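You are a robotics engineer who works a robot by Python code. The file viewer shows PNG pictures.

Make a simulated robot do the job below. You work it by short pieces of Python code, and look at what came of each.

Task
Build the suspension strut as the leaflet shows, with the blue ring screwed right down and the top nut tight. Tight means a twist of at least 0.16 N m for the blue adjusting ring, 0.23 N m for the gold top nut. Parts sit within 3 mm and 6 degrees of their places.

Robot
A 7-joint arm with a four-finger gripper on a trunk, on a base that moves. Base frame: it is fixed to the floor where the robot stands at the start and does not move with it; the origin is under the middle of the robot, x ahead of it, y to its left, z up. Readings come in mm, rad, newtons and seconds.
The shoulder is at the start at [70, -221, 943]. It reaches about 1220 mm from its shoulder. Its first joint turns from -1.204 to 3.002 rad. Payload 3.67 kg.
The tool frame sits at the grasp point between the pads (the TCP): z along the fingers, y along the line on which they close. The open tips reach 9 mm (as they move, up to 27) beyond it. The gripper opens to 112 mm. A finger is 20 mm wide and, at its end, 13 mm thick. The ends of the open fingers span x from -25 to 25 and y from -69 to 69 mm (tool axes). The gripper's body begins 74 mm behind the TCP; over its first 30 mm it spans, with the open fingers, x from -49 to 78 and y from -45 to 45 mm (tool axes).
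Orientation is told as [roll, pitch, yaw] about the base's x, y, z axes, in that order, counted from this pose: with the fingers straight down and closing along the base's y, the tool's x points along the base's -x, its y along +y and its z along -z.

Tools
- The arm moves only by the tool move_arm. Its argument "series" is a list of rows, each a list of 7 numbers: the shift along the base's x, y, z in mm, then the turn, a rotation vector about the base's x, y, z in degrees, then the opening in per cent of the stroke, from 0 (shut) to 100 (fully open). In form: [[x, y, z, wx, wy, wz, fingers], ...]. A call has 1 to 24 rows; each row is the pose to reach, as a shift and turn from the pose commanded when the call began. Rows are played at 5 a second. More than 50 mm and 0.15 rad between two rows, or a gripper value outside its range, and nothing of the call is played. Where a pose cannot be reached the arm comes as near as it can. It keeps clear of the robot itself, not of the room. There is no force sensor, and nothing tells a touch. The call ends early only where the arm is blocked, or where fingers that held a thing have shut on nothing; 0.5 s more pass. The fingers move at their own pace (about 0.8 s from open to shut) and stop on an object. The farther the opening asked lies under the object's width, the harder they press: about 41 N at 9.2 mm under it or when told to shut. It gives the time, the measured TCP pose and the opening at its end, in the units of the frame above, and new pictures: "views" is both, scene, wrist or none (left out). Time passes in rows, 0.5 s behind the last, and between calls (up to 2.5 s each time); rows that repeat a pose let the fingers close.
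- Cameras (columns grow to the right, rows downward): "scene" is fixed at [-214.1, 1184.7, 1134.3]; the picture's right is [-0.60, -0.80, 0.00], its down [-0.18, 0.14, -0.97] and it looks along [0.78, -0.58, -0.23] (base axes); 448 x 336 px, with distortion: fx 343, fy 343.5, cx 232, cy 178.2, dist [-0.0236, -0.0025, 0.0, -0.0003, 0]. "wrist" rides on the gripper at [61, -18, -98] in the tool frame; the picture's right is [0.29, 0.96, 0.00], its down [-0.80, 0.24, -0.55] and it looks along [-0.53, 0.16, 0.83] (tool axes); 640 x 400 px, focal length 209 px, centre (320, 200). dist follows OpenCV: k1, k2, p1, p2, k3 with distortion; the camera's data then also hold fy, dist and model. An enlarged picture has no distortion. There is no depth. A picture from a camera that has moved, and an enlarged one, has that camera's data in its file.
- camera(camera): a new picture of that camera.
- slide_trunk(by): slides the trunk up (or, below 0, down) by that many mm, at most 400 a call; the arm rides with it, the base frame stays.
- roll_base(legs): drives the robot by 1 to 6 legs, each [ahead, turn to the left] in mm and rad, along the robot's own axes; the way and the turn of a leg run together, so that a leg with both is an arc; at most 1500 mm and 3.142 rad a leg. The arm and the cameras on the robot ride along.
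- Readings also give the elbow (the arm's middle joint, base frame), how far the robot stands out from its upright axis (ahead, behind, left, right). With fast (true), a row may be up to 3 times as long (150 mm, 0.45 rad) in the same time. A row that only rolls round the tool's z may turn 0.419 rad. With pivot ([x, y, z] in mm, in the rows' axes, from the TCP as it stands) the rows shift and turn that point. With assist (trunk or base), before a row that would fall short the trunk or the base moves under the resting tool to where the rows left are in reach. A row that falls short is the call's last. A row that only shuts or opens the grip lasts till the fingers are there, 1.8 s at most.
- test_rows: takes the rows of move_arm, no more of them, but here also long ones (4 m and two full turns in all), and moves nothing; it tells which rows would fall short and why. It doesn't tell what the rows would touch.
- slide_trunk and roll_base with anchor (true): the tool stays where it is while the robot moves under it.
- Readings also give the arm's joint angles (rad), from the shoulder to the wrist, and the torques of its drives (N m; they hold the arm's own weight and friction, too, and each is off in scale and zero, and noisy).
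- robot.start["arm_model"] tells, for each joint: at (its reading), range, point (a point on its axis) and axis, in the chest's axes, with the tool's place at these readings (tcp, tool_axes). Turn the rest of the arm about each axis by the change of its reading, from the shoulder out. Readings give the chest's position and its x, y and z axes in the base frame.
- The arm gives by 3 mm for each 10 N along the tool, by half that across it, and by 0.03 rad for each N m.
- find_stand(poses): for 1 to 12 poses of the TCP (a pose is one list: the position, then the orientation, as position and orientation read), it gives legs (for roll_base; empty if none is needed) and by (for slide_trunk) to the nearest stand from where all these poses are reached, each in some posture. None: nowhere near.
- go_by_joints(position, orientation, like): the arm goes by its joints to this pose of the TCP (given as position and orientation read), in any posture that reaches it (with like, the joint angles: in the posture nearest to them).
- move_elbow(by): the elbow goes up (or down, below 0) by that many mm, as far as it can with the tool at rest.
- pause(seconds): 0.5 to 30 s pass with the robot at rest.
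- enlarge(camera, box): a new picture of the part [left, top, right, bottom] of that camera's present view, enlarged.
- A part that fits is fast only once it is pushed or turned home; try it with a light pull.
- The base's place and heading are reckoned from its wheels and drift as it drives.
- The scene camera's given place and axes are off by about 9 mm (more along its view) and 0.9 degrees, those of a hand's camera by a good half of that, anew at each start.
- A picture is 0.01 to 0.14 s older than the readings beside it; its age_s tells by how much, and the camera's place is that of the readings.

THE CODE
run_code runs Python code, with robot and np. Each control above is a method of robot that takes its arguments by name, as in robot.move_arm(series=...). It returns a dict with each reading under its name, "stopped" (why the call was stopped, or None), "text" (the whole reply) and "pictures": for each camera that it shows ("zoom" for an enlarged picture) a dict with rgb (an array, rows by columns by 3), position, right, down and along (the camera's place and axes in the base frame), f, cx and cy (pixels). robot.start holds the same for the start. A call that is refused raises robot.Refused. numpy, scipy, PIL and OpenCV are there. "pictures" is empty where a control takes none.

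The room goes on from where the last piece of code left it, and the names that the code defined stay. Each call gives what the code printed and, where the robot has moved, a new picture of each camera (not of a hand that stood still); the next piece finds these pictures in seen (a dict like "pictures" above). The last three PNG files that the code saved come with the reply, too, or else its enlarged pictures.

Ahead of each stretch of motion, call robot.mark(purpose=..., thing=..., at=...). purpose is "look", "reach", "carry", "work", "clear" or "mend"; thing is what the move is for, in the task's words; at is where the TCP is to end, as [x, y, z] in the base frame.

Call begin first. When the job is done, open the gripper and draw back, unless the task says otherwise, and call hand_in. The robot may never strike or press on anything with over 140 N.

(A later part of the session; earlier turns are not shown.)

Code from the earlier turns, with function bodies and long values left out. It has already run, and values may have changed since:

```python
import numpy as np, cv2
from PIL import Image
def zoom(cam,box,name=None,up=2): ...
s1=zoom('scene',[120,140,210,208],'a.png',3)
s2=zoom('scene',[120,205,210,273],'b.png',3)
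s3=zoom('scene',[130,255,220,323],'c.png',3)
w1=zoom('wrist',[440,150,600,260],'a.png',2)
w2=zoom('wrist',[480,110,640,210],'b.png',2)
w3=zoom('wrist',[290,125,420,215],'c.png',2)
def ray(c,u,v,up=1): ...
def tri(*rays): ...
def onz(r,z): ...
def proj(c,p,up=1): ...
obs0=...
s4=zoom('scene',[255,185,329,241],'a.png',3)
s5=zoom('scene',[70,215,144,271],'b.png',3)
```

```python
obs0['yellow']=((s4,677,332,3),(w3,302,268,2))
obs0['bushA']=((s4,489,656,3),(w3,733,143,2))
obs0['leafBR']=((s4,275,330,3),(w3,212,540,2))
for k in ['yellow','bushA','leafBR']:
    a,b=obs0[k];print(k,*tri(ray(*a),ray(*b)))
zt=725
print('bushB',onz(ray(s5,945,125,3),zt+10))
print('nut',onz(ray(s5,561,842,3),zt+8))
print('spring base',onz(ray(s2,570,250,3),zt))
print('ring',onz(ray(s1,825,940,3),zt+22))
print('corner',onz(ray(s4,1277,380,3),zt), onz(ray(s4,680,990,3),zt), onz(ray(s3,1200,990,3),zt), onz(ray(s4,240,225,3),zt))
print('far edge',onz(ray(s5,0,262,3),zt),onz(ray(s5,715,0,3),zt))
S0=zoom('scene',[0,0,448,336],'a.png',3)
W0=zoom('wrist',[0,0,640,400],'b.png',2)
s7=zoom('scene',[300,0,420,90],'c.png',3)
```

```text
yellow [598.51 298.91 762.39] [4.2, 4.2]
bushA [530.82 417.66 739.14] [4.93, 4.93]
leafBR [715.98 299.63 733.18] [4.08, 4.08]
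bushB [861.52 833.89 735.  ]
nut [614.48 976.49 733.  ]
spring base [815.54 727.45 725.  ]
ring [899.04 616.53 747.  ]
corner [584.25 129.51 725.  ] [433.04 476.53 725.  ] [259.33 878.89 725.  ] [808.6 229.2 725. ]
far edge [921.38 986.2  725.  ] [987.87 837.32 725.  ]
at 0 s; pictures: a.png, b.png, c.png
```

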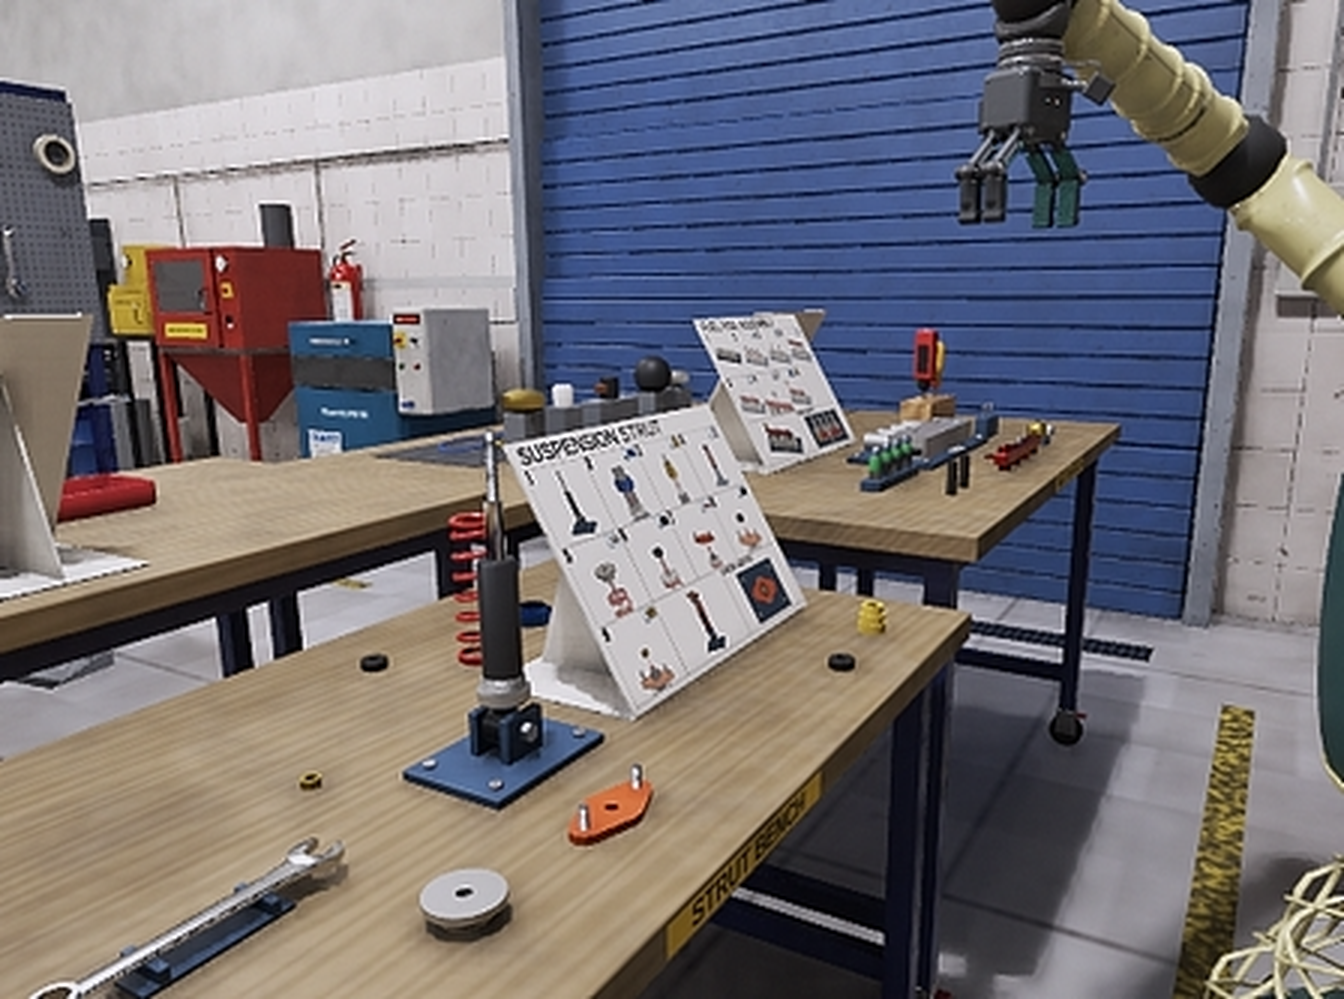

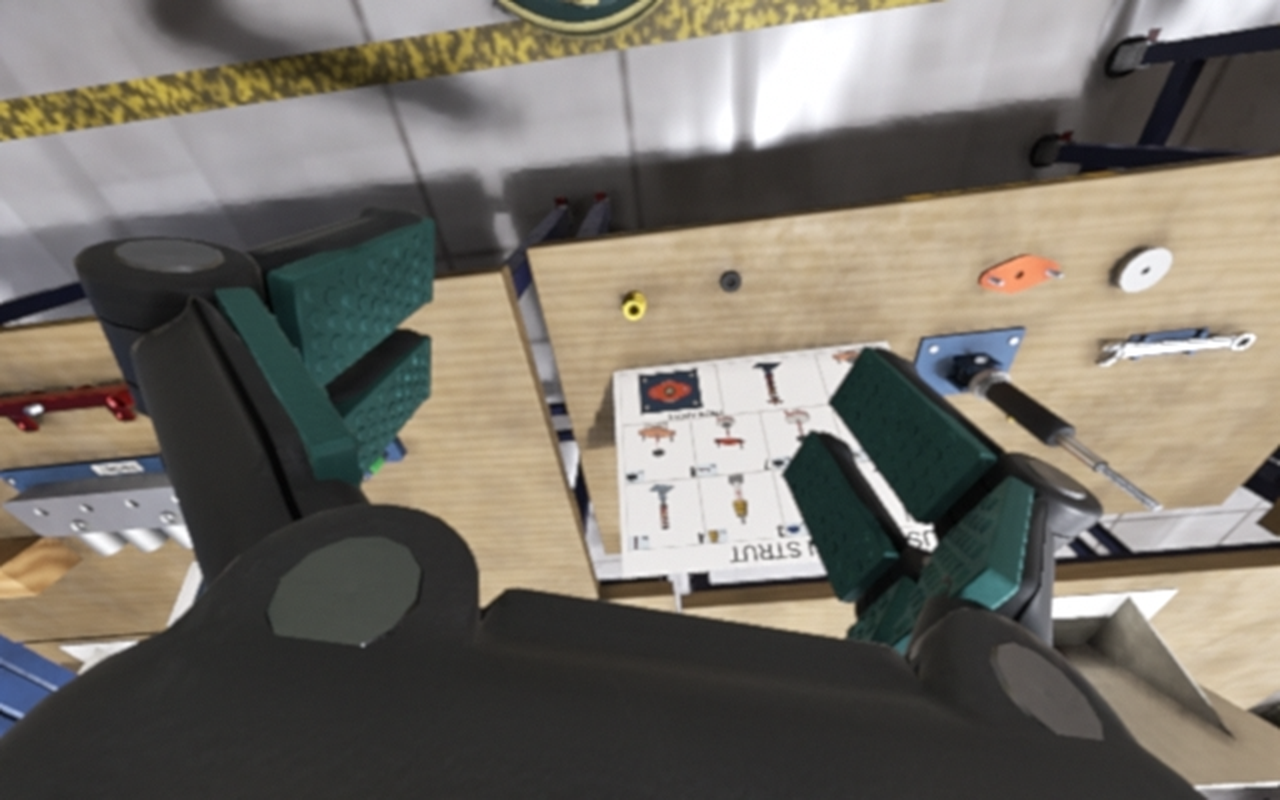

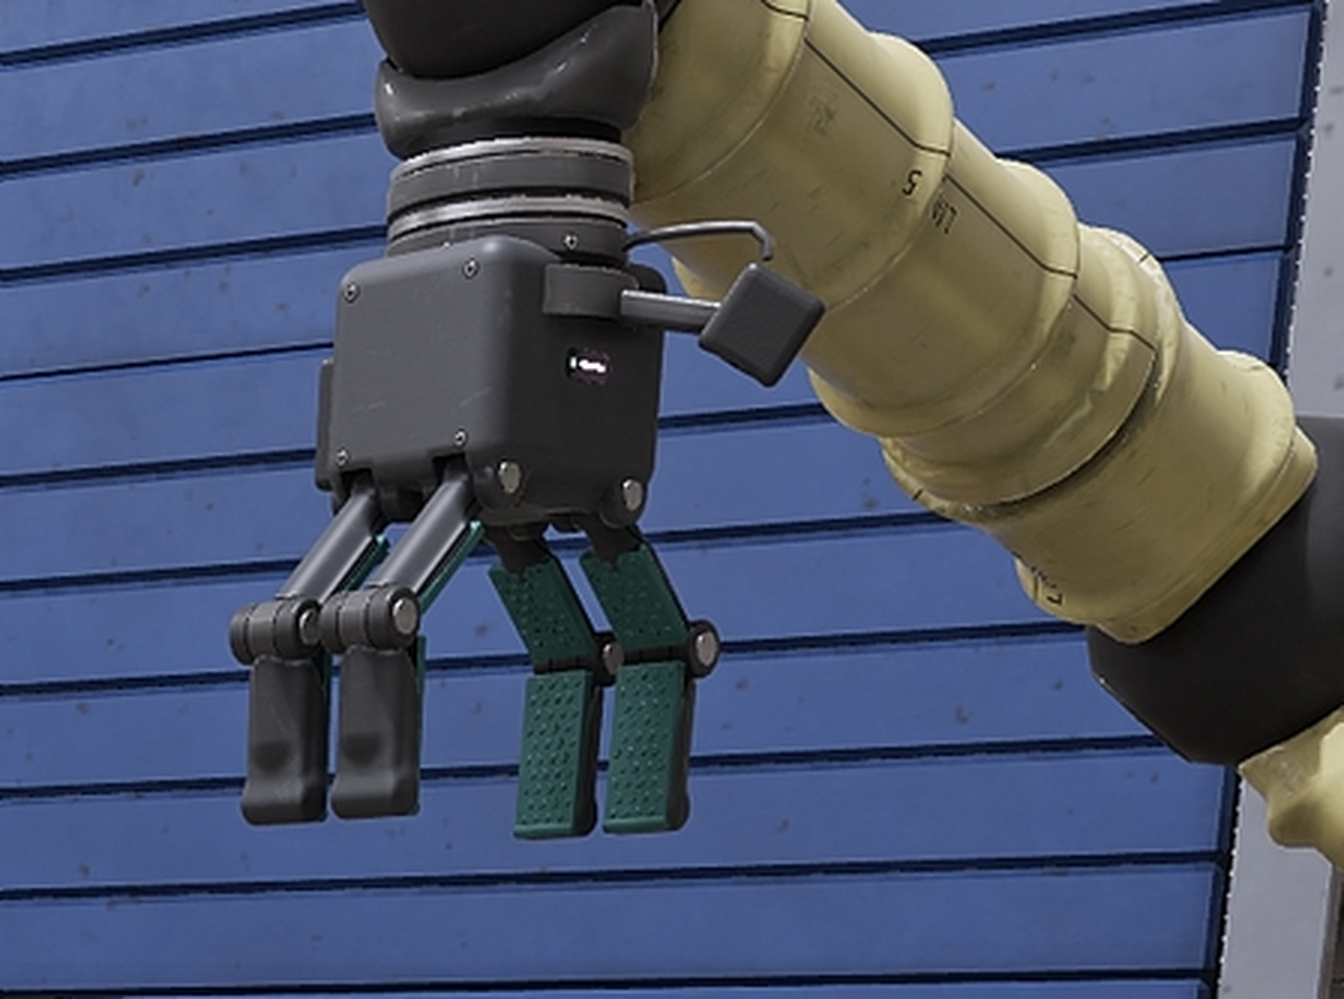

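```python
from scipy.spatial.transform import Rotation as Rot
from scipy.optimize import least_squares
AM=robot.start['arm_model']
q0=np.array(AM['at']);QR=np.array(AM['range']);PT=np.array(AM['point']);AX=np.array(AM['axis']);AX/=np.linalg.norm(AX,axis=1)[:,None]
def rv(v):
    return cv2.Rodrigues(np.array(v,float))[0]
def fk(q):
    R=np.eye(3);t=np.zeros(3);pts=[];axs=[]
    for i in range(7):
        pts.append(R@PT[i]+t);axs.append(R@AX[i])
        Ri=rv(AX[i]*(q[i]-q0[i]));ti=PT[i]-Ri@PT[i]
        t=R@ti+t;R=R@Ri
    return R@np.array(AM['tcp'])+t, R@np.array(AM['tool_axes']).T, np.array(pts),np.array(axs)
print(fk(np.zeros(7)))
TA=np.radians(23.3);U=np.array([np.cos(TA),np.sin(TA),0]);V=np.array([-np.sin(TA),np.cos(TA),0]);O=np.array([546,825,0.])
def uv(p): p=np.array(p,float);return np.array([(p-O)@U,(p-O)@V,p[2]])
def xy(u,v,z): return O+u*U+v*V+np.array([0,0,z])
print('leaf TR',uv(tri(ray(S0,706,404,3),ray(W0,623,577,2))[0]))
print('leaf BL',uv(tri(ray(S0,638,714,3),ray(W0,888,342,2))[0]))
o,d=ray(s1,695,135,3)
for v in (-120,-130,-140):
    s=(v-(o-O)@V)/(d@V);print('leaf TL',uv(o+s*d))
print('foot',uv(onz(ray(s2,885,243,3),727)),uv(onz(ray(s2,795,285,3),727)),uv(onz(ray(s2,835,437,3),727)))
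print('next table corner',uv(tri(ray(S0,977,533,3),ray(W0,503,270,2))[0]))
r=robot.test_rows(series=[[100,0,0,0,0,0,100],[100,200,-100,0,0,0,100]]);print(r)
r=robot.find_stand(poses=[[899,616,750,0,0,0],[546,825,1200,0,0,0],[355,947,750,0,0,0],[598,299,750,0,0,0]]);print(r)
s8=zoom('scene',[148,180,198,230],'a.png',3)
```

```text
(array([   69.91,  -221.43, -1221.42]), array([[-1.,  0.,  0.],
       [ 0.,  1.,  0.],
       [-0.,  0., -1.]]), array([[   69.8 ,  -136.1 ,     0.1 ],
       [   69.79,  -221.4 ,     0.11],
       [   69.75,  -221.4 ,  -155.95],
       [   33.16,  -221.41,  -519.93],
       [   69.78,  -221.42,  -673.49],
       [   69.85,  -221.42,  -999.92],
       [   69.85,  -221.43, -1054.92]]), array([[ 0., -1.,  0.],
       [-1., -0., -0.],
       [ 0., -0., -1.],
       [-0.,  1., -0.],
       [ 0., -0., -1.],
       [-0., -1., -0.],
       [ 0.,  0., -1.]]))
leaf TR [ 102.53 -548.01  989.15]
leaf BL [ -56.2  -132.15  734.5 ]
leaf TL [  91.28 -120.    991.98]
leaf TL [  99.9  -130.    990.09]
leaf TL [ 108.52 -140.    988.19]
foot [ 145.04 -232.04  727.  ] [ 145.7  -200.37  727.  ] [  81.48 -135.02  727.  ]
next table corner [-250.49 -639.    835.37]
{'stopped': None, 'text': "would fall short: row 2 (row 2: the arm would meet the robot's body; short by 23.0 mm and 0.0 rad; the last pose is in reach with the trunk moved by 100.0 mm; with assist the robot looks for a place from which the rows are in reach)", 'would fall short': "row 2 (row 2: the arm would meet the robot's body; short by 23.0 mm and 0.0 rad; the last pose is in reach with the trunk moved by 100.0 mm; with assist the robot looks for a place from which the rows are in reach)", 'pictures': {}}
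{'stopped': None, 'text': 'legs: [[0.0, 1.447], [604.7, 0.0], [0.0, -1.447]]\nby: 0.0', 'legs': [[0.0, 1.447], [604.7, 0.0], [0.0, -1.447]], 'by': 0.0, 'pictures': {}}
at 0 s; pictures: scene, wrist, a.png
```

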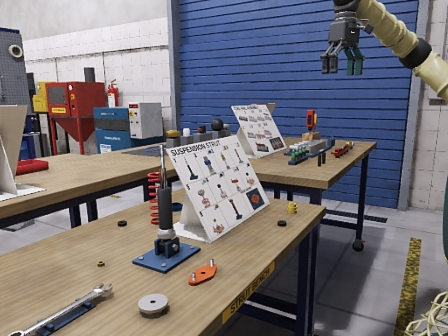

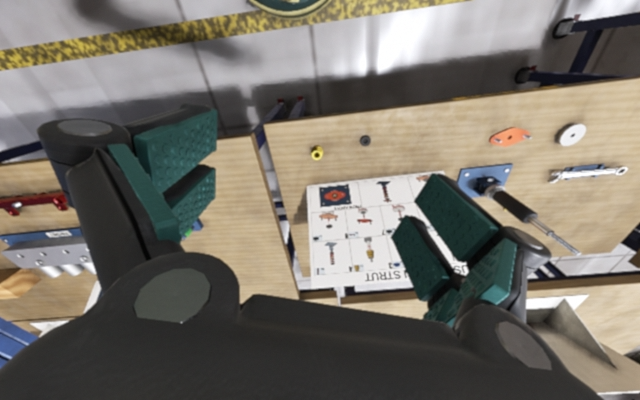

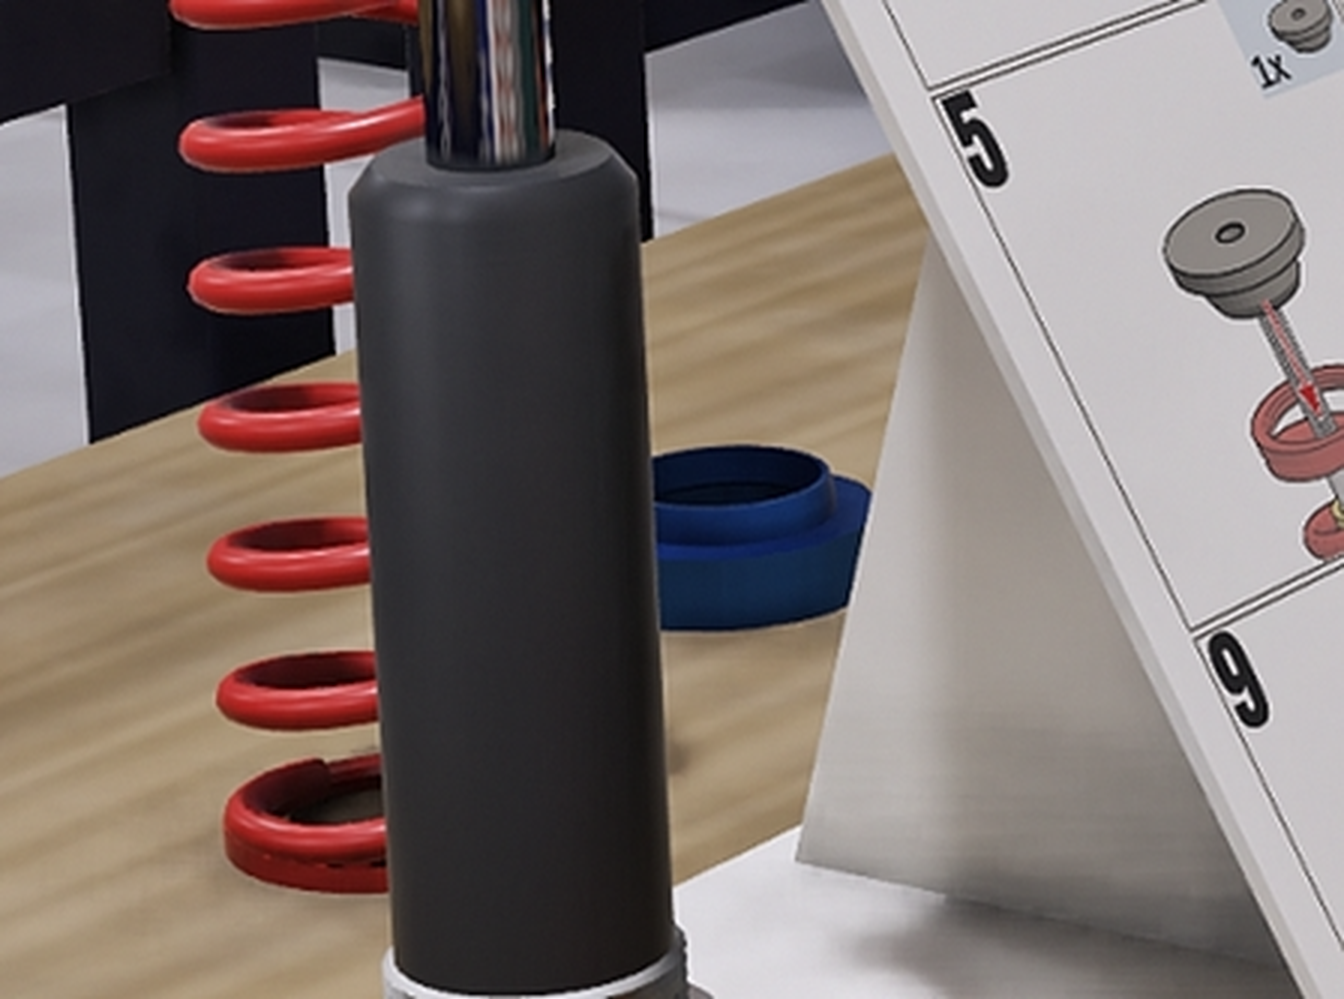

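```python
Z=np.array([0,0,1.])
def Rz(a): return rv([0,0,np.radians(a)])
def toolR(az,th):
    # az: table-frame azimuth (deg) of the wrist as seen from the TCP; th: lean from vertical; camera on the upper/inner side
    h=U*np.cos(np.radians(az))+V*np.sin(np.radians(az));t=np.radians(th)
    z=-(h*np.sin(t)+Z*np.cos(t)); x=-h*np.cos(t)+Z*np.sin(t)
    return np.column_stack([x,np.cross(z,x),z])
def logR(R): return Rot.from_matrix(R).as_rotvec()
def jac(q):
    p,R,pts,axs=fk(q)
    return p,R,pts,np.vstack([np.cross(axs,p-pts).T/1000,axs.T])
def ik(q,p,R,chest,Rc,it=40):
    q=np.array(q,float);pt=Rc.T@(p-chest);Rt=Rc.T@R
    for i in range(it):
        pp,RR,pts,J=jac(q)
        e=np.r_[(pt-pp)/1000,logR(Rt@RR.T)]
        if np.linalg.norm(e)<1e-4:break
        W=np.ones(7)
        for k in range(3):
            Jw=J*W
            dq=Jw.T@np.linalg.solve(Jw@Jw.T+1e-5*np.eye(6),e)
            bad=((q+dq<QR[:,0])&(dq<0)&(q<=QR[:,0]+1e-6))|((q+dq>QR[:,1])&(dq>0)&(q>=QR[:,1]-1e-6))
            if not bad.any():break
            W[bad]=0
        m=np.abs(dq).max()
        if m>0.4:dq*=0.4/m
        q=np.clip(q+dq,QR[:,0],QR[:,1])
    return q,np.linalg.norm(e)
def obst(P):
    # distance from points (N,3 base frame) to leaflet, strut, spring, next table, own table
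    u=(P-O)@U;v=(P-O)@V;z=P[:,2]
    a=np.array([-56,730.]);b=np.array([102,990.]);d=(b-a)/np.linalg.norm(b-a)
    s=np.clip((u-a[0])*d[0]+(z-a[1])*d[1],0,np.linalg.norm(b-a))
    dl=np.sqrt((u-a[0]-s*d[0])**2+(z-a[1]-s*d[1])**2+(v-np.clip(v,-550,-130))**2)
    ds=np.sqrt(u**2+v**2+(z-np.clip(z,725,1023))**2)-10
    dsp=np.sqrt((u-208)**2+(v+196)**2+(z-np.clip(z,725,895))**2)-30
    dn=np.sqrt((v-np.minimum(v,-639))**2+(z-np.minimum(z,840))**2+(u-np.maximum(u,-250))**2)
    return np.stack([dl,ds,dsp,dn,z-725],1)
def clear(q,chest,Rc):
    p,R,pts,axs=fk(q);W=(Rc@pts.T).T+chest
    t=np.linspace(0,1,14)[:,None]
    P=np.vstack([W[1]+t*(W[3]-W[1]),W[3]+t*(W[5]-W[3]),W[4]+t*(W[5]-W[4]),W[5]+t*(Rc@R[:,2])*90])
    rad=np.r_[np.full(14,75),np.linspace(65,45,14),np.full(14,48),np.full(14,45)]
    return (obst(P)-rad[:,None]).min(0)
GR=np.array([-19,0,19.])
def ringpose(c,az,th=55):
    R=toolR(az,th);return np.array(c)-R@GR,R
rng=np.random.default_rng(0)
def best(p,R,chest,Rc,n=25):
    out=[]
    for i in range(n):
        q,e=ik(rng.uniform(QR[:,0],QR[:,1]),p,R,chest,Rc,30)
        if e<2e-4:
            out.append((clear(q,chest,Rc).min(),np.minimum(q-QR[:,0],QR[:,1]-q).min(),q))
    out.sort(key=lambda a:-min(a[0],a[1]*400))
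    return out[0] if out else None
import time;t0=time.time()
for hd in (20,55,90):
  for hz in (1200,1380):
    chest=xy(-590,-250,hz);Rc=Rz(hd+23.3)
    for az in (-90,-60,-30,0,45):
        b=best(*ringpose(xy(241,-332,732),az),chest,Rc)
        print(hd,hz,az,None if b is None else (round(b[0]),round(b[1],2),b[2]))
print(time.time()-t0)
```

```text
20 1200 -90 (37, np.float64(0.22), array([ 1.92,  0.4 , -0.2 ,  1.56, -1.85,  1.08, -2.78]))
20 1200 -60 (64, np.float64(0.83), array([ 1.82,  0.61,  0.18,  1.28,  0.45, -1.18,  0.62]))
20 1200 -30 (64, np.float64(0.48), array([ 1.71,  0.44,  0.15,  1.03,  0.24, -1.53,  0.43]))
20 1200 0 (64, np.float64(0.25), array([ 1.63,  0.12, -0.28,  0.88,  0.33, -1.75, -0.04]))
20 1200 45 (46, np.float64(0.19), array([ 1.59,  0.39,  0.66,  1.01, -1.01, -1.82, -0.04]))
20 1380 -90 (41, np.float64(0.18), array([ 1.54,  0.36, -0.15,  1.26, -1.71,  1.14, -2.83]))
20 1380 -60 (64, np.float64(0.57), array([ 1.42,  0.27, -0.27,  0.93,  1.12, -1.44,  0.35]))
20 1380 -30 (53, np.float64(0.38), array([ 1.21,  0.47,  0.75,  0.53, -0.18, -1.63,  0.53]))
20 1380 0 None
20 1380 45 (31, np.float64(0.22), array([ 1.23,  0.22,  0.71,  0.5 , -1.07, -1.79, -0.22]))
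55 1200 -90 (57, np.float64(0.66), array([ 2.31,  1.04, -0.81,  1.7 ,  1.24, -1.15,  0.2 ]))
55 1200 -60 (64, np.float64(0.51), array([ 2.46,  1.2 , -0.67,  1.48,  0.49, -1.17,  0.41]))
55 1200 -30 (64, np.float64(0.52), array([ 0.68,  1.59,  1.74,  1.31, -0.49, -1.49,  0.76]))
55 1200 0 (64, np.float64(0.42), array([ 2.02,  1.25,  0.08,  1.24, -0.47, -1.58,  0.31]))
55 1200 45 (51, np.float64(0.13), array([ 1.92,  0.7 , -0.34,  1.39,  2.73,  1.3 ,  2.81]))
55 1380 -90 (43, np.float64(1.05), array([ 1.05,  1.52,  0.84,  1.41,  0.71, -0.8 ,  0.4 ]))
55 1380 -60 (64, np.float64(0.89), array([ 0.67,  1.43,  1.34,  1.16,  0.1 , -1.11,  0.59]))
55 1380 -30 (64, np.float64(0.59), array([ 1.01,  1.27,  0.98,  0.96, -0.17, -1.42,  0.43]))
55 1380 0 (64, np.float64(0.36), array([ 0.87,  1.19,  1.34,  0.88, -0.73, -1.64,  0.31]))
55 1380 45 (51, np.float64(0.29), array([ 0.95,  1.15,  1.35,  1.06, -1.35, -1.72,  0.03]))
90 1200 -90 (55, np.float64(0.24), array([ 2.49,  1.48, -1.72,  1.55,  1.58, -1.76,  0.11]))
90 1200 -60 (64, np.float64(0.25), array([ 2.7 ,  1.49, -1.88,  1.34,  1.16, -1.76, -0.06]))
90 1200 -30 (64, np.float64(0.17), array([ 1.77,  1.45, -0.99,  1.2 , -2.28,  1.77,  2.83]))
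90 1200 0 (64, np.float64(0.42), array([ 1.13,  1.98,  0.73,  1.19, -0.43, -1.59,  0.09]))
90 1200 45 (51, np.float64(0.13), array([0.29, 1.86, 1.35, 1.42, 2.39, 1.31, 2.87]))
90 1380 -90 (57, np.float64(0.26), array([-0.89,  1.38,  1.93,  1.25,  1.49, -1.5 ,  0.15]))
90 1380 -60 (64, np.float64(0.41), array([-0.65,  1.35,  1.69,  0.99,  1.1 , -1.6 ,  0.06]))
90 1380 -30 (64, np.float64(0.46), array([ 1.98,  2.04, -0.08,  0.81, -0.13, -1.55,  0.26]))
90 1380 0 (64, np.float64(0.45), array([-0.42,  1.38,  1.76,  0.8 ,  0.11, -1.55, -0.22]))
90 1380 45 (51, np.float64(0.24), array([0.63, 1.49, 0.82, 1.1 , 2.62, 1.22, 2.76]))
3.6133129596710205
at 0 s; pictures: none, as the robot has not moved
```

```python
def simpath(q,poses,chest,Rc):
    res=[]
    for p,R in poses:
        q,e=ik(q,p,R,chest,Rc)
        res.append((e,np.minimum(q-QR[:,0],QR[:,1]-q).min(),clear(q,chest,Rc).min()))
    res=np.array(res);return q,(round(res[:,0].max(),3),round(res[:,1].min(),2),round(res[:,2].min()))
def lin(keys,n=8):
    out=[]
    for a,b in zip(keys[:-1],keys[1:]):
        for t in np.linspace(0,1,n+1)[1:]:
            k=np.array(a)*(1-t)+np.array(b)*t
            out.append(ringpose(xy(*k[:3]),k[3],k[4]))
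    return out
segs={'ring':[(241,-332,1050,-30,55),(241,-332,732,-30,55),(241,-332,1080,-30,55)],
'carry':[(241,-332,1080,-30,55),(120,-160,1100,90,55),(0,0,1060,200,55),(0,0,800,200,55)],
'sweep':[(0,0,800,200,55),(0,0,800,100,55),(0,0,800,-10,55),(0,0,800,100,55),(0,0,800,200,55),(0,0,800,100,55),(0,0,800,0,55),(50,0,1080,0,55)],
'yel':[(50,0,1080,0,55),(-160,-504,1050,0,0),(-160,-504,740,0,0),(-160,-504,950,0,0),(0,0,1050,40,0),(0,0,930,40,0)],
'spr':[(0,0,930,40,0),(0,0,1050,40,0),(208,-196,1050,0,0),(208,-196,880,0,0),(208,-196,1200,0,0),(0,0,1200,40,0),(0,0,950,40,0)],
'seat':[(0,0,950,40,0),(0,0,1050,40,0),(-127,188,1050,40,0),(-127,188,740,40,0),(-127,188,1050,40,0),(0,0,1050,40,0)],
'bushA':[(0,0,1050,40,0),(-175,-368,1000,0,0),(-175,-368,730,0,0),(-175,-368,1000,0,0),(0,0,1050,40,0)],
'mount':[(0,0,1050,40,0),(-137,28,1050,90,0),(-137,28,730,90,0),(-137,28,1050,90,0),(0,0,1050,90,0)],
'bushB':[(0,0,1050,90,0),(293,-116,1050,40,0),(293,-116,730,40,0),(293,-116,1050,40,0),(0,0,1050,40,0)],
'nut':[(0,0,1050,40,0),(122,112,1050,40,0),(122,112,730,40,0),(122,112,1050,40,0),(0,0,1050,40,0)]}
for ub,vb in ((-600,-250),(-600,-320),(-640,-280),(-600,-180)):
  pb=xy(ub,vb,0);hd=np.degrees(np.arctan2(pb[1],pb[0]))
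  for hz in (1250,1350):
    chest=xy(ub,vb,hz);Rc=Rz(hd)
    q,e=ik([1.5,1.2,0.3,1.3,0,-1.4,0.3],*ringpose(xy(241,-332,1050),-30),chest,Rc)
    print(ub,vb,hz,round(hd),'shoulder',uv(chest+Rc@PT[1]),q)
    o=[]
    for k,s in segs.items():
        q,r=simpath(q,lin(s),chest,Rc);o.append(f'{k}:{r[0]},{r[1]},{r[2]}')
    print('   ',' '.join(o),q)
```

```text
-600 -250 1250 75 shoulder [-382.54 -331.24 1250.1 ] [ 2.81  0.96 -0.67  1.47  0.04 -1.6   0.56]
    ring:0.0,0.03,64 carry:0.039,0.0,-13 sweep:0.0,0.0,-24 yel:0.236,0.0,96 spr:0.258,0.0,55 seat:0.474,0.0,88 bushA:0.232,0.0,85 mount:0.327,0.0,82 bushB:0.236,0.0,13 nut:0.0,0.0,-46 [ 0.87  1.1   2.49  2.27  1.51  1.97 -1.91]
-600 -250 1350 75 shoulder [-382.54 -331.24 1350.1 ] [ 2.69  1.1  -0.55  1.43 -0.04 -1.51  0.56]
    ring:0.0,0.09,64 carry:0.015,0.0,57 sweep:0.0,0.0,3 yel:0.255,0.0,99 spr:0.251,0.0,70 seat:0.512,0.0,148 bushA:0.234,0.0,111 mount:0.384,0.0,141 bushB:0.234,0.0,87 nut:0.416,0.0,21 [-0.23  2.57  2.57  2.47 -1.14 -0.31  0.59]
-600 -320 1250 68 shoulder [-395.55 -429.96 1250.1 ] [ 2.54  1.23  0.17  1.45 -0.33 -1.6   1.05]
    ring:0.0,0.37,64 carry:0.0,0.01,57 sweep:0.0,0.0,-27 yel:0.382,0.0,87 spr:0.4,0.0,53 seat:0.607,0.0,100 bushA:0.953,0.0,93 mount:1.101,0.0,98 bushB:0.379,0.0,95 nut:0.535,0.0,7 [-0.01  2.57  2.57  2.51 -0.99 -0.46  0.35]
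-600 -320 1350 68 shoulder [-395.55 -429.96 1350.1 ] [ 2.32  1.16  0.15  1.4  -0.23 -1.49  0.86]
    ring:0.0,0.49,64 carry:0.0,0.15,57 sweep:0.0,0.16,4 yel:0.141,0.0,6 spr:0.0,0.0,20 seat:0.0,0.11,12 bushA:0.14,0.0,39 mount:0.0,0.0,18 bushB:0.0,0.02,-8 nut:0.0,0.02,-25 [ 0.85  0.75  2.33  2.08 -1.93 -1.99  1.13]
-640 -280 1250 78 shoulder [-419.42 -352.35 1250.1 ] [ 2.77  1.01 -0.61  1.35  0.04 -1.65  0.6 ]
    ring:0.0,0.06,64 carry:0.0,0.0,57 sweep:0.0,0.06,0 yel:0.237,0.0,99 spr:0.258,0.0,58 seat:0.551,0.0,117 bushA:0.233,0.0,111 mount:0.326,0.0,119 bushB:0.233,0.0,50 nut:0.378,0.0,-13 [-0.07  2.57  2.57  2.38 -0.86 -0.51  0.36]
-640 -280 1350 78 shoulder [-419.42 -352.35 1350.1 ] [ 2.64  1.15 -0.47  1.31 -0.05 -1.57  0.61]
    ring:0.0,0.14,64 carry:0.0,0.04,57 sweep:0.0,0.02,15 yel:0.255,0.0,99 spr:0.251,0.0,71 seat:0.511,0.0,152 bushA:0.234,0.0,111 mount:0.379,0.0,150 bushB:0.234,0.0,79 nut:0.412,0.0,21 [-0.27  2.57  2.57  2.38 -0.92 -0.32  0.4 ]
-600 -180 1250 81 shoulder [-375.46 -238.91 1250.1 ] [ 2.77  0.89 -1.04  1.44  0.2  -1.69  0.24]
    ring:0.0,0.21,64 carry:0.111,0.0,-3 sweep:0.0,0.0,57 yel:0.108,0.0,-22 spr:0.083,0.0,-23 seat:0.311,0.0,-11 bushA:0.156,0.0,-63 mount:0.244,0.0,66 bushB:0.07,0.0,-23 nut:0.07,0.0,43 [ 1.22 -0.4  -2.01  2.36  1.59 -2.01 -1.58]
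-600 -180 1350 81 shoulder [-375.46 -238.91 1350.1 ] [ 2.69  1.03 -0.94  1.4   0.16 -1.58  0.24]
    ring:0.0,0.07,45 carry:0.117,0.0,36 sweep:0.0,0.09,47 yel:0.083,0.0,6 spr:0.01,0.0,20 seat:0.0,0.0,37 bushA:0.134,0.0,111 mount:0.031,0.0,79 bushB:0.0,0.0,23 nut:0.0,0.11,77 [ 2.69  0.5  -0.28  2.4   1.98  0.33 -2.19]
at 0 s; pictures: none, as the robot has not moved
```

```python
def nullopt(q,p,R,chest,Rc,cost,steps=4,h=0.05):
    q,e=ik(q,p,R,chest,Rc)
    for i in range(steps):
        J=jac(q)[3];n=np.linalg.svd(J)[2][-1]
        c=[ik(q+s*h*n,p,R,chest,Rc) for s in (-1,1)]+[(q,e)]
        k=int(np.argmin([cost(a)+1e3*max(b-2e-4,0) for a,b in c]))
        q,e=c[k]
        if k==2:break
    return q,e
QM=QR.mean(1);QH=(QR[:,1]-QR[:,0])/2
cen=lambda q:(((q-QM)/QH)**4).sum()
def simpath(q,poses,chest,Rc):
    res=[]
    for p,R in poses:
        q,e=nullopt(q,p,R,chest,Rc,cen)
        res.append((e,np.minimum(q-QR[:,0],QR[:,1]-q).min(),clear(q,chest,Rc).min()))
    res=np.array(res);return q,(round(res[:,0].max(),3),round(res[:,1].min(),2),round(res[:,2].min()))
segs['ring']=[(241,-332,1000,-55,55),(241,-332,732,-55,55),(241,-332,1080,-30,55)]
segs['yel']=[(50,0,1080,0,55),(-60,-350,1000,0,0),(-160,-504,800,0,0),(-160,-504,740,0,0),(-60,-350,950,0,0),(0,0,1050,40,0),(0,0,930,40,0)]
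segs['bushA']=[(0,0,1050,40,0),(-80,-250,950,0,0),(-175,-368,780,0,0),(-175,-368,730,0,0),(-80,-250,950,0,0),(0,0,1050,40,0)]
for ub,vb,hd in ((-640,-170,28),(-640,-230,35),(-640,-120,20),(-620,-170,20)):
  for hz in (1200,1300):
    chest=xy(ub,vb,hz);Rc=Rz(hd+23.3)
    q,e=ik([1.5,.6,0.1,1.3,0,-1.4,0.3],*ringpose(xy(241,-332,1000),-55),chest,Rc)
    print(ub,vb,hz,round(hd),'shoulder',uv(chest+Rc@PT[1]),q)
    o=[]
    for k,s in segs.items():
        q,r=simpath(q,lin(s),chest,Rc);o.append(f'{k}:{r[0]},{r[1]},{r[2]}')
    print('   ',' '.join(o),q)
```

```text
-640 -170 1200 28 shoulder [-474.43 -332.72 1200.1 ] [ 2.34  0.79 -0.12  1.31  0.29 -1.5   0.78]
    ring:0.0,0.15,28 carry:0.0,0.03,57 sweep:0.0,0.04,17 yel:0.018,0.0,6 spr:0.0,0.41,20 seat:0.0,0.41,37 bushA:0.047,0.0,100 mount:0.0,0.22,50 bushB:0.0,0.43,23 nut:0.0,0.43,35 [ 2.27  0.73  0.91  2.09 -1.18 -1.21  0.9 ]
-640 -170 1300 28 shoulder [-474.43 -332.72 1300.1 ] [ 2.16  0.82 -0.04  1.27  0.29 -1.43  0.7 ]
    ring:0.0,0.24,42 carry:0.0,0.0,57 sweep:0.0,0.0,25 yel:0.0,0.02,6 spr:0.0,0.41,20 seat:0.0,0.41,37 bushA:0.0,0.0,111 mount:0.0,0.22,48 bushB:0.0,0.41,23 nut:0.0,0.41,39 [ 2.18  0.68  0.8   2.1  -1.31 -1.05  0.96]
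-640 -230 1200 35 shoulder [-455.83 -371.32 1200.1 ] [ 2.46  0.85 -0.23  1.4   0.29 -1.43  0.8 ]
    ring:0.0,0.17,34 carry:0.0,0.03,57 sweep:0.0,0.13,18 yel:0.39,0.0,97 spr:0.42,0.0,22 seat:0.576,0.0,-3 bushA:0.063,0.0,90 mount:0.0,0.26,47 bushB:0.0,0.45,23 nut:0.0,0.45,37 [ 2.29  0.76  0.87  2.07 -1.18 -1.22  0.97]
-640 -230 1300 35 shoulder [-455.83 -371.32 1300.1 ] [ 2.27  0.9  -0.13  1.36  0.29 -1.36  0.73]
    ring:0.0,0.31,56 carry:0.0,0.06,57 sweep:0.0,0.06,27 yel:0.013,0.0,6 spr:0.0,0.25,20 seat:0.0,0.43,37 bushA:0.01,0.0,111 mount:0.0,0.26,45 bushB:0.0,0.43,23 nut:0.0,0.43,41 [ 2.19  0.72  0.78  2.08 -1.31 -1.06  1.02]
-640 -120 1200 20 shoulder [-498.69 -304.17 1200.1 ] [ 2.2   0.69  0.01  1.2   0.29 -1.58  0.77]
    ring:0.0,0.07,16 carry:0.032,0.0,46 sweep:0.032,0.0,12 yel:0.0,0.03,6 spr:0.0,0.42,20 seat:0.0,0.42,37 bushA:0.023,0.0,110 mount:0.0,0.22,56 bushB:0.0,0.44,23 nut:0.0,0.44,29 [ 2.25  0.66  0.95  2.08 -1.17 -1.2   0.82]
-640 -120 1300 20 shoulder [-498.69 -304.17 1300.1 ] [ 2.04  0.7   0.06  1.16  0.29 -1.51  0.69]
    ring:0.0,0.16,22 carry:0.057,0.0,40 sweep:0.007,0.0,19 yel:0.0,0.08,6 spr:0.0,0.42,20 seat:0.0,0.42,37 bushA:0.0,0.05,111 mount:0.0,0.22,54 bushB:0.0,0.42,23 nut:0.0,0.42,33 [ 2.17  0.6   0.82  2.09 -1.29 -1.03  0.88]
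-620 -170 1200 20 shoulder [-478.69 -354.17 1200.1 ] [ 2.24  0.66  0.02  1.31  0.31 -1.49  0.79]
    ring:0.0,0.15,28 carry:0.0,0.02,57 sweep:0.0,0.06,12 yel:0.02,0.0,6 spr:0.0,0.45,20 seat:0.0,0.45,37 bushA:0.044,0.0,83 mount:0.0,0.26,52 bushB:0.0,0.47,23 nut:0.0,0.47,33 [ 2.24  0.55  0.97  2.05 -1.13 -1.16  0.88]
-620 -170 1300 20 shoulder [-478.69 -354.17 1300.1 ] [ 2.08  0.67  0.08  1.27  0.31 -1.42  0.71]
    ring:0.0,0.25,40 carry:0.0,0.0,57 sweep:0.0,0.0,19 yel:0.0,0.02,6 spr:0.0,0.45,20 seat:0.0,0.45,37 bushA:0.0,0.01,111 mount:0.0,0.26,50 bushB:0.0,0.45,23 nut:0.0,0.45,35 [ 2.13  0.51  0.89  2.07 -1.28 -1.03  0.95]
at 0 s; pictures: none, as the robot has not moved
```

```python
tg=xy(-640,-210,0);th_t=np.radians(32+23.3)
def arc(s,L,a):
    c=L*np.sinc(a/2/np.pi);return np.array([s[0]+c*np.cos(s[2]+a/2),s[1]+c*np.sin(s[2]+a/2),s[2]+a])
st=np.array([3.9,2.6,0.002])
f=lambda x:arc(arc(st,60,x[0]),x[1],th_t-x[0])[:2]-tg[:2]
sol=least_squares(f,[2,350]).x
legs=[[60,float(sol[0])],[float(sol[1]),float(th_t-sol[0])]];print(tg,legs)
print([uv(np.r_[arc(arc(st,*legs[0]),legs[1][0]*t,legs[1][1]*t)[:2],0])[:2] for t in (0,.25,.5,.75,1)])
robot.mark(purpose='reach',thing='blue adjusting ring',at=[899,616,750])
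r=robot.roll_base(legs=legs);print(r['text'])
r1=robot.camera(camera='wrist');print(r1['text'],r1.keys())
```

```text
[ 41.26 378.98   0.  ] [[60, 2.0963483515017813], [352.0611925748005, -1.1311812751489172]]
[array([-783.51, -511.14]), array([-781.71, -423.44]), array([-755.51, -339.72]), array([-706.99, -266.64]), array([-640., -210.])]
t: 8.8
position: [96.0, 900.8, 1206.5]
orientation: [0.0, 0.0, 0.949]
grip_width: 111.9
joint angles: [2.286, 0.026, 1.801, 1.499, 2.29, 1.81, -1.492]
joint torques: [35.8, 11.9, 16.55, -12.22, -0.12, -0.19, 0.11]
elbow: [477.9, 639.6, 1290.1]
trunk travel left (down, up): [-391.0, 449.0]
robot x, y, heading: [43.8, 382.6, 0.949]
stands out: [547.0, 280.0, 340.0, 300.0]
chest position: [47.0, 383.7, 943.4]
chest axes: [[0.5817, 0.8134, -0.0002], [-0.8134, 0.5817, 0.0002], [0.0002, 0.0001, 1.0]]
taken dict_keys(['stopped', 'text', 'taken', 'pictures'])
at 9 s; pictures: scene, wrist
```

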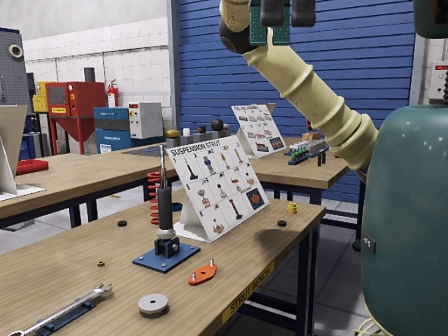

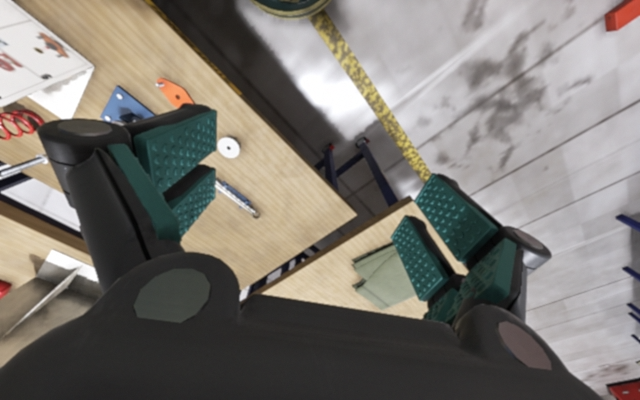

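```python
last=r
LOG=[]
def zoom(cam,box,name=None,up=2):
    rr=robot.enlarge(camera=cam,box=[int(round(b)) for b in box])
    z=rr['pictures']['zoom'];z['cam']=cam;z['tcp']=np.array(last['position']);z['ori']=np.array(last['orientation']);z['t']=last['t'];z['up']=up;z['grip']=last['grip_width']
    if name:
        im=Image.fromarray(z['rgb']); im=im.resize((int(im.width*up),int(im.height*up)),Image.BICUBIC); im.save(name)
    return z
w4=zoom('wrist',[85,60,245,160],'a.png',2)
w5=zoom('wrist',[0,50,160,150],'b.png',2)
s9=zoom('scene',[235,0,325,68],'c.png',3)
print({k:v for k,v in w4.items() if k!='rgb'})
```

```text
{'position': array([  75. ,  840.2, 1304.6]), 'right': array([-0.95,  0.32,  0.  ]), 'down': array([0.27, 0.79, 0.55]), 'along': array([ 0.18,  0.52, -0.83]), 'f': 835.9, 'cx': 940.0, 'cy': 560.0, 'age_s': 0.044, 'cam': 'wrist', 'tcp': array([  96. ,  900.8, 1206.5]), 'ori': array([0.  , 0.  , 0.95]), 't': 8.8, 'up': 2, 'grip': 111.9}
at 9 s; pictures: a.png, b.png, c.png
```

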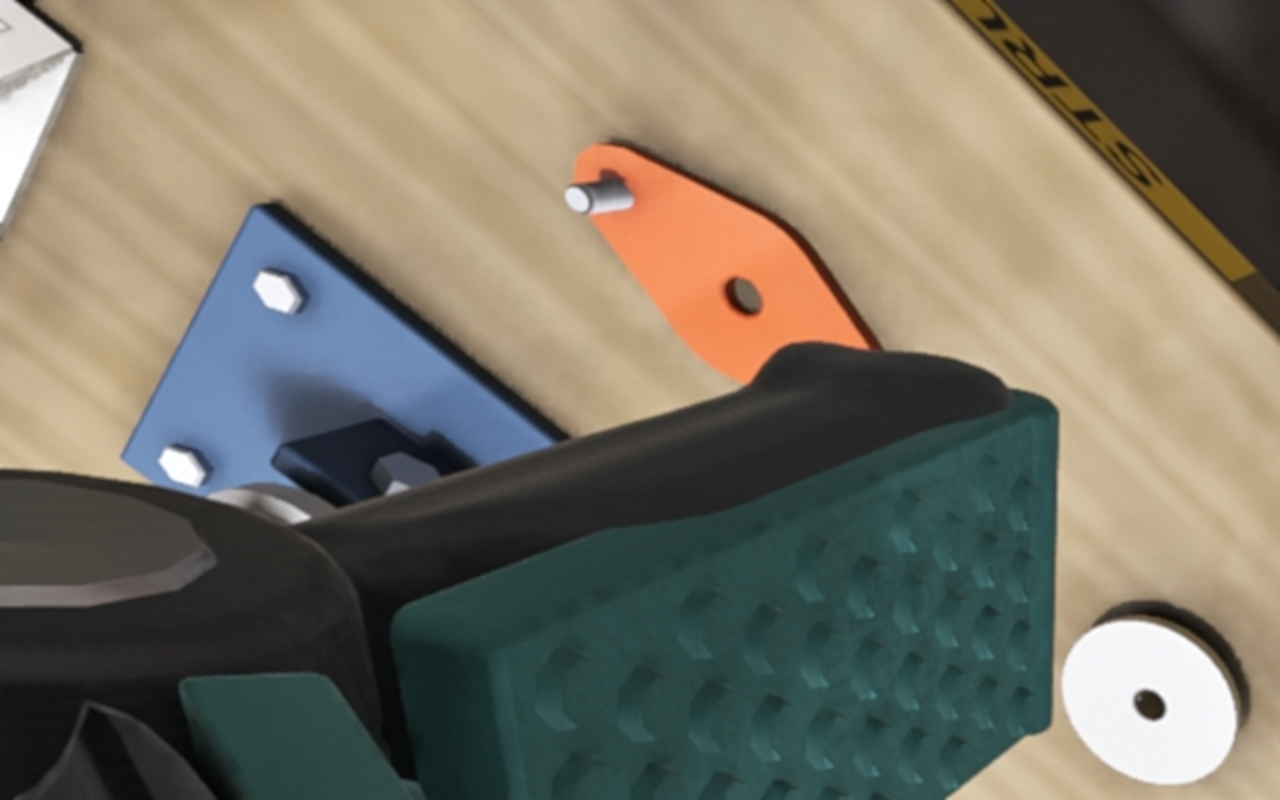

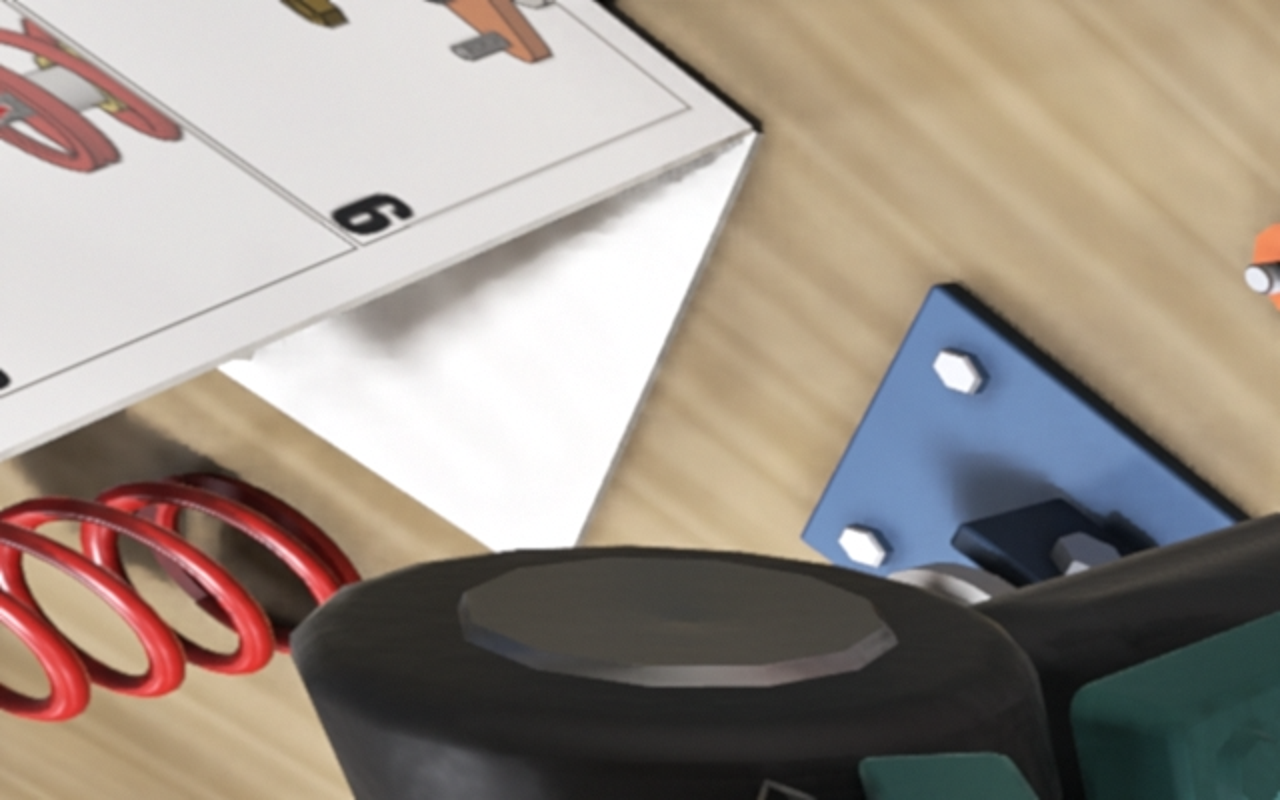

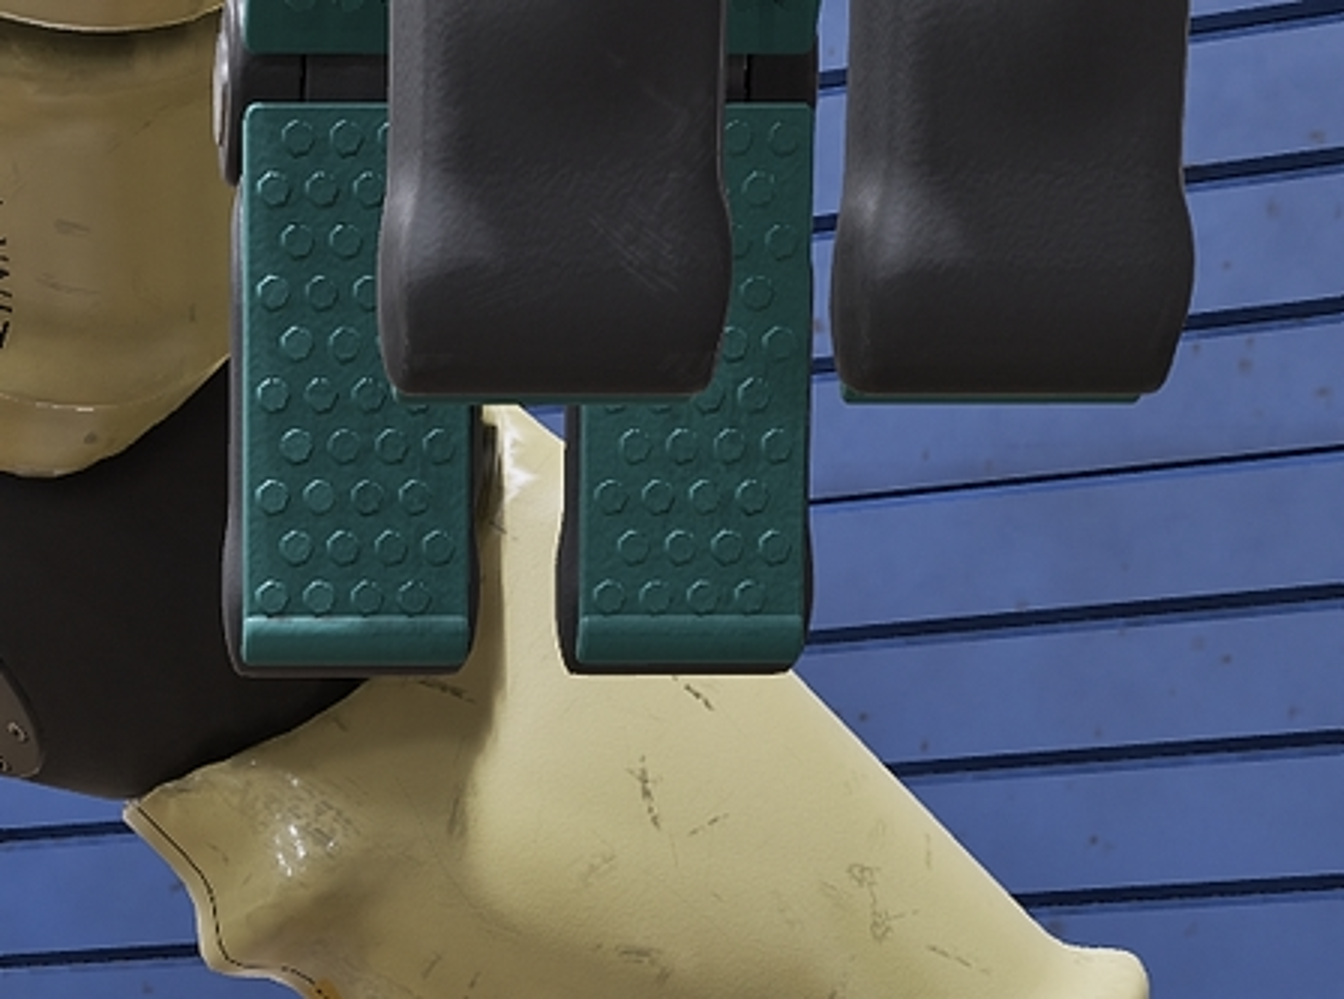

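```python
R0=np.diag([-1.,1,-1])
def ori2R(o): return Rot.from_euler('xyz',o).as_matrix()@R0
def R2ori(R): return Rot.from_matrix(R@R0).as_euler('xyz')
def chestof(r): return np.array(r['chest position']),np.array(r['chest axes']).T
print('other leaflet',uv(onz(ray(S0,770,470,3),835)),uv(onz(ray(S0,738,468,3),835)),'injectors',uv(onz(ray(S0,870,490,3),835)))
print('rear table',uv(onz(ray(S0,0,622,3),835)),uv(onz(ray(S0,440,500,3),835)),uv(onz(ray(S0,0,622,3),800)),uv(onz(ray(S0,0,622,3),880)))
print('rear edge from wrist',[uv(onz(ray(W0,1100,560,2),z)) for z in (800,835,880)])
for k,(a,b) in {'boltFR':((s2,1072,613,3),(w4,277,291,2)),'seat':((s3,351,687,3),(w4,1150,705,2)),'mount':((s3,1087,260,3),(w4,744,296,2)),'studR':((s3,1210,52,3),(w4,577,199,2))}.items(): print(k,*tri(ray(*a),ray(*b)), *tri(ray(*obs0[k][1]),ray(*b)))
chest,Rc=chestof(last);chest=chest+[0,0,340]
p,R=ringpose(xy(241,-332,960),-55)
q,e=nullopt(np.array([1.9,.8,0.1,1.3,0,-1.4,0.6]),p,R,chest,Rc,cen,30);print(q,e,clear(q,chest,Rc),p,R2ori(R))
p2,R2=ringpose(xy(241,-332,732),-55)
q2,e=nullopt(q,p2,R2,chest,Rc,cen,30);print(q2,e,clear(q2,chest,Rc))
```

```text
other leaflet [ 197.64 -944.11  835.  ] [ 256.15 -934.7   835.  ] injectors [ -20.21 -854.69  835.  ]
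rear table [459.11 177.5  835.  ] [ 511.79 -457.76  835.  ] [577.8  124.46 800.  ] [306.51 245.68 880.  ]
rear edge from wrist [array([432.08, 336.51, 800.  ]), array([375.96, 280.32, 835.  ]), array([303.79, 208.07, 880.  ])]
boltFR [560.79 747.02 734.38] [4.42, 4.42] [539.42 748.67 749.3 ] [10.66, 10.66]
seat [378.34 946.44 735.5 ] [5.0, 5.0] [361.05 940.58 751.83] [12.33, 12.33]
mount [430.12 793.62 727.58] [4.7, 4.7] [413.91 793.07 740.9 ] [11.33, 11.33]
studR [446.13 758.35 748.04] [4.7, 4.7] [429.16 758.93 761.14] [11.34, 11.34]
[ 1.89  1.24  0.77  1.33 -0.34 -1.37  1.15] 1.1435411801345991e-07 [170.78 469.05 223.92 263.33 291.88] [902.64 612.95 986.46] [ 0.    0.96 -0.55]
[ 1.5   0.97  0.61  1.03  0.04 -1.3   0.72] 9.295523445732729e-08 [ 51.4  467.63 173.02 113.11  63.88]
at 9 s; pictures: none, as the robot has not moved
```

```python
sa=zoom('scene',[0,160,160,280],'a.png',3)
im=Image.fromarray(W0['rgb'][240:340,480:640]).resize((1280,800),Image.BICUBIC);im.save('b.png')
wb=zoom('wrist',[0,150,160,250],'c.png',2)
```

```text
at 9 s; pictures: a.png, b.png, c.png
```

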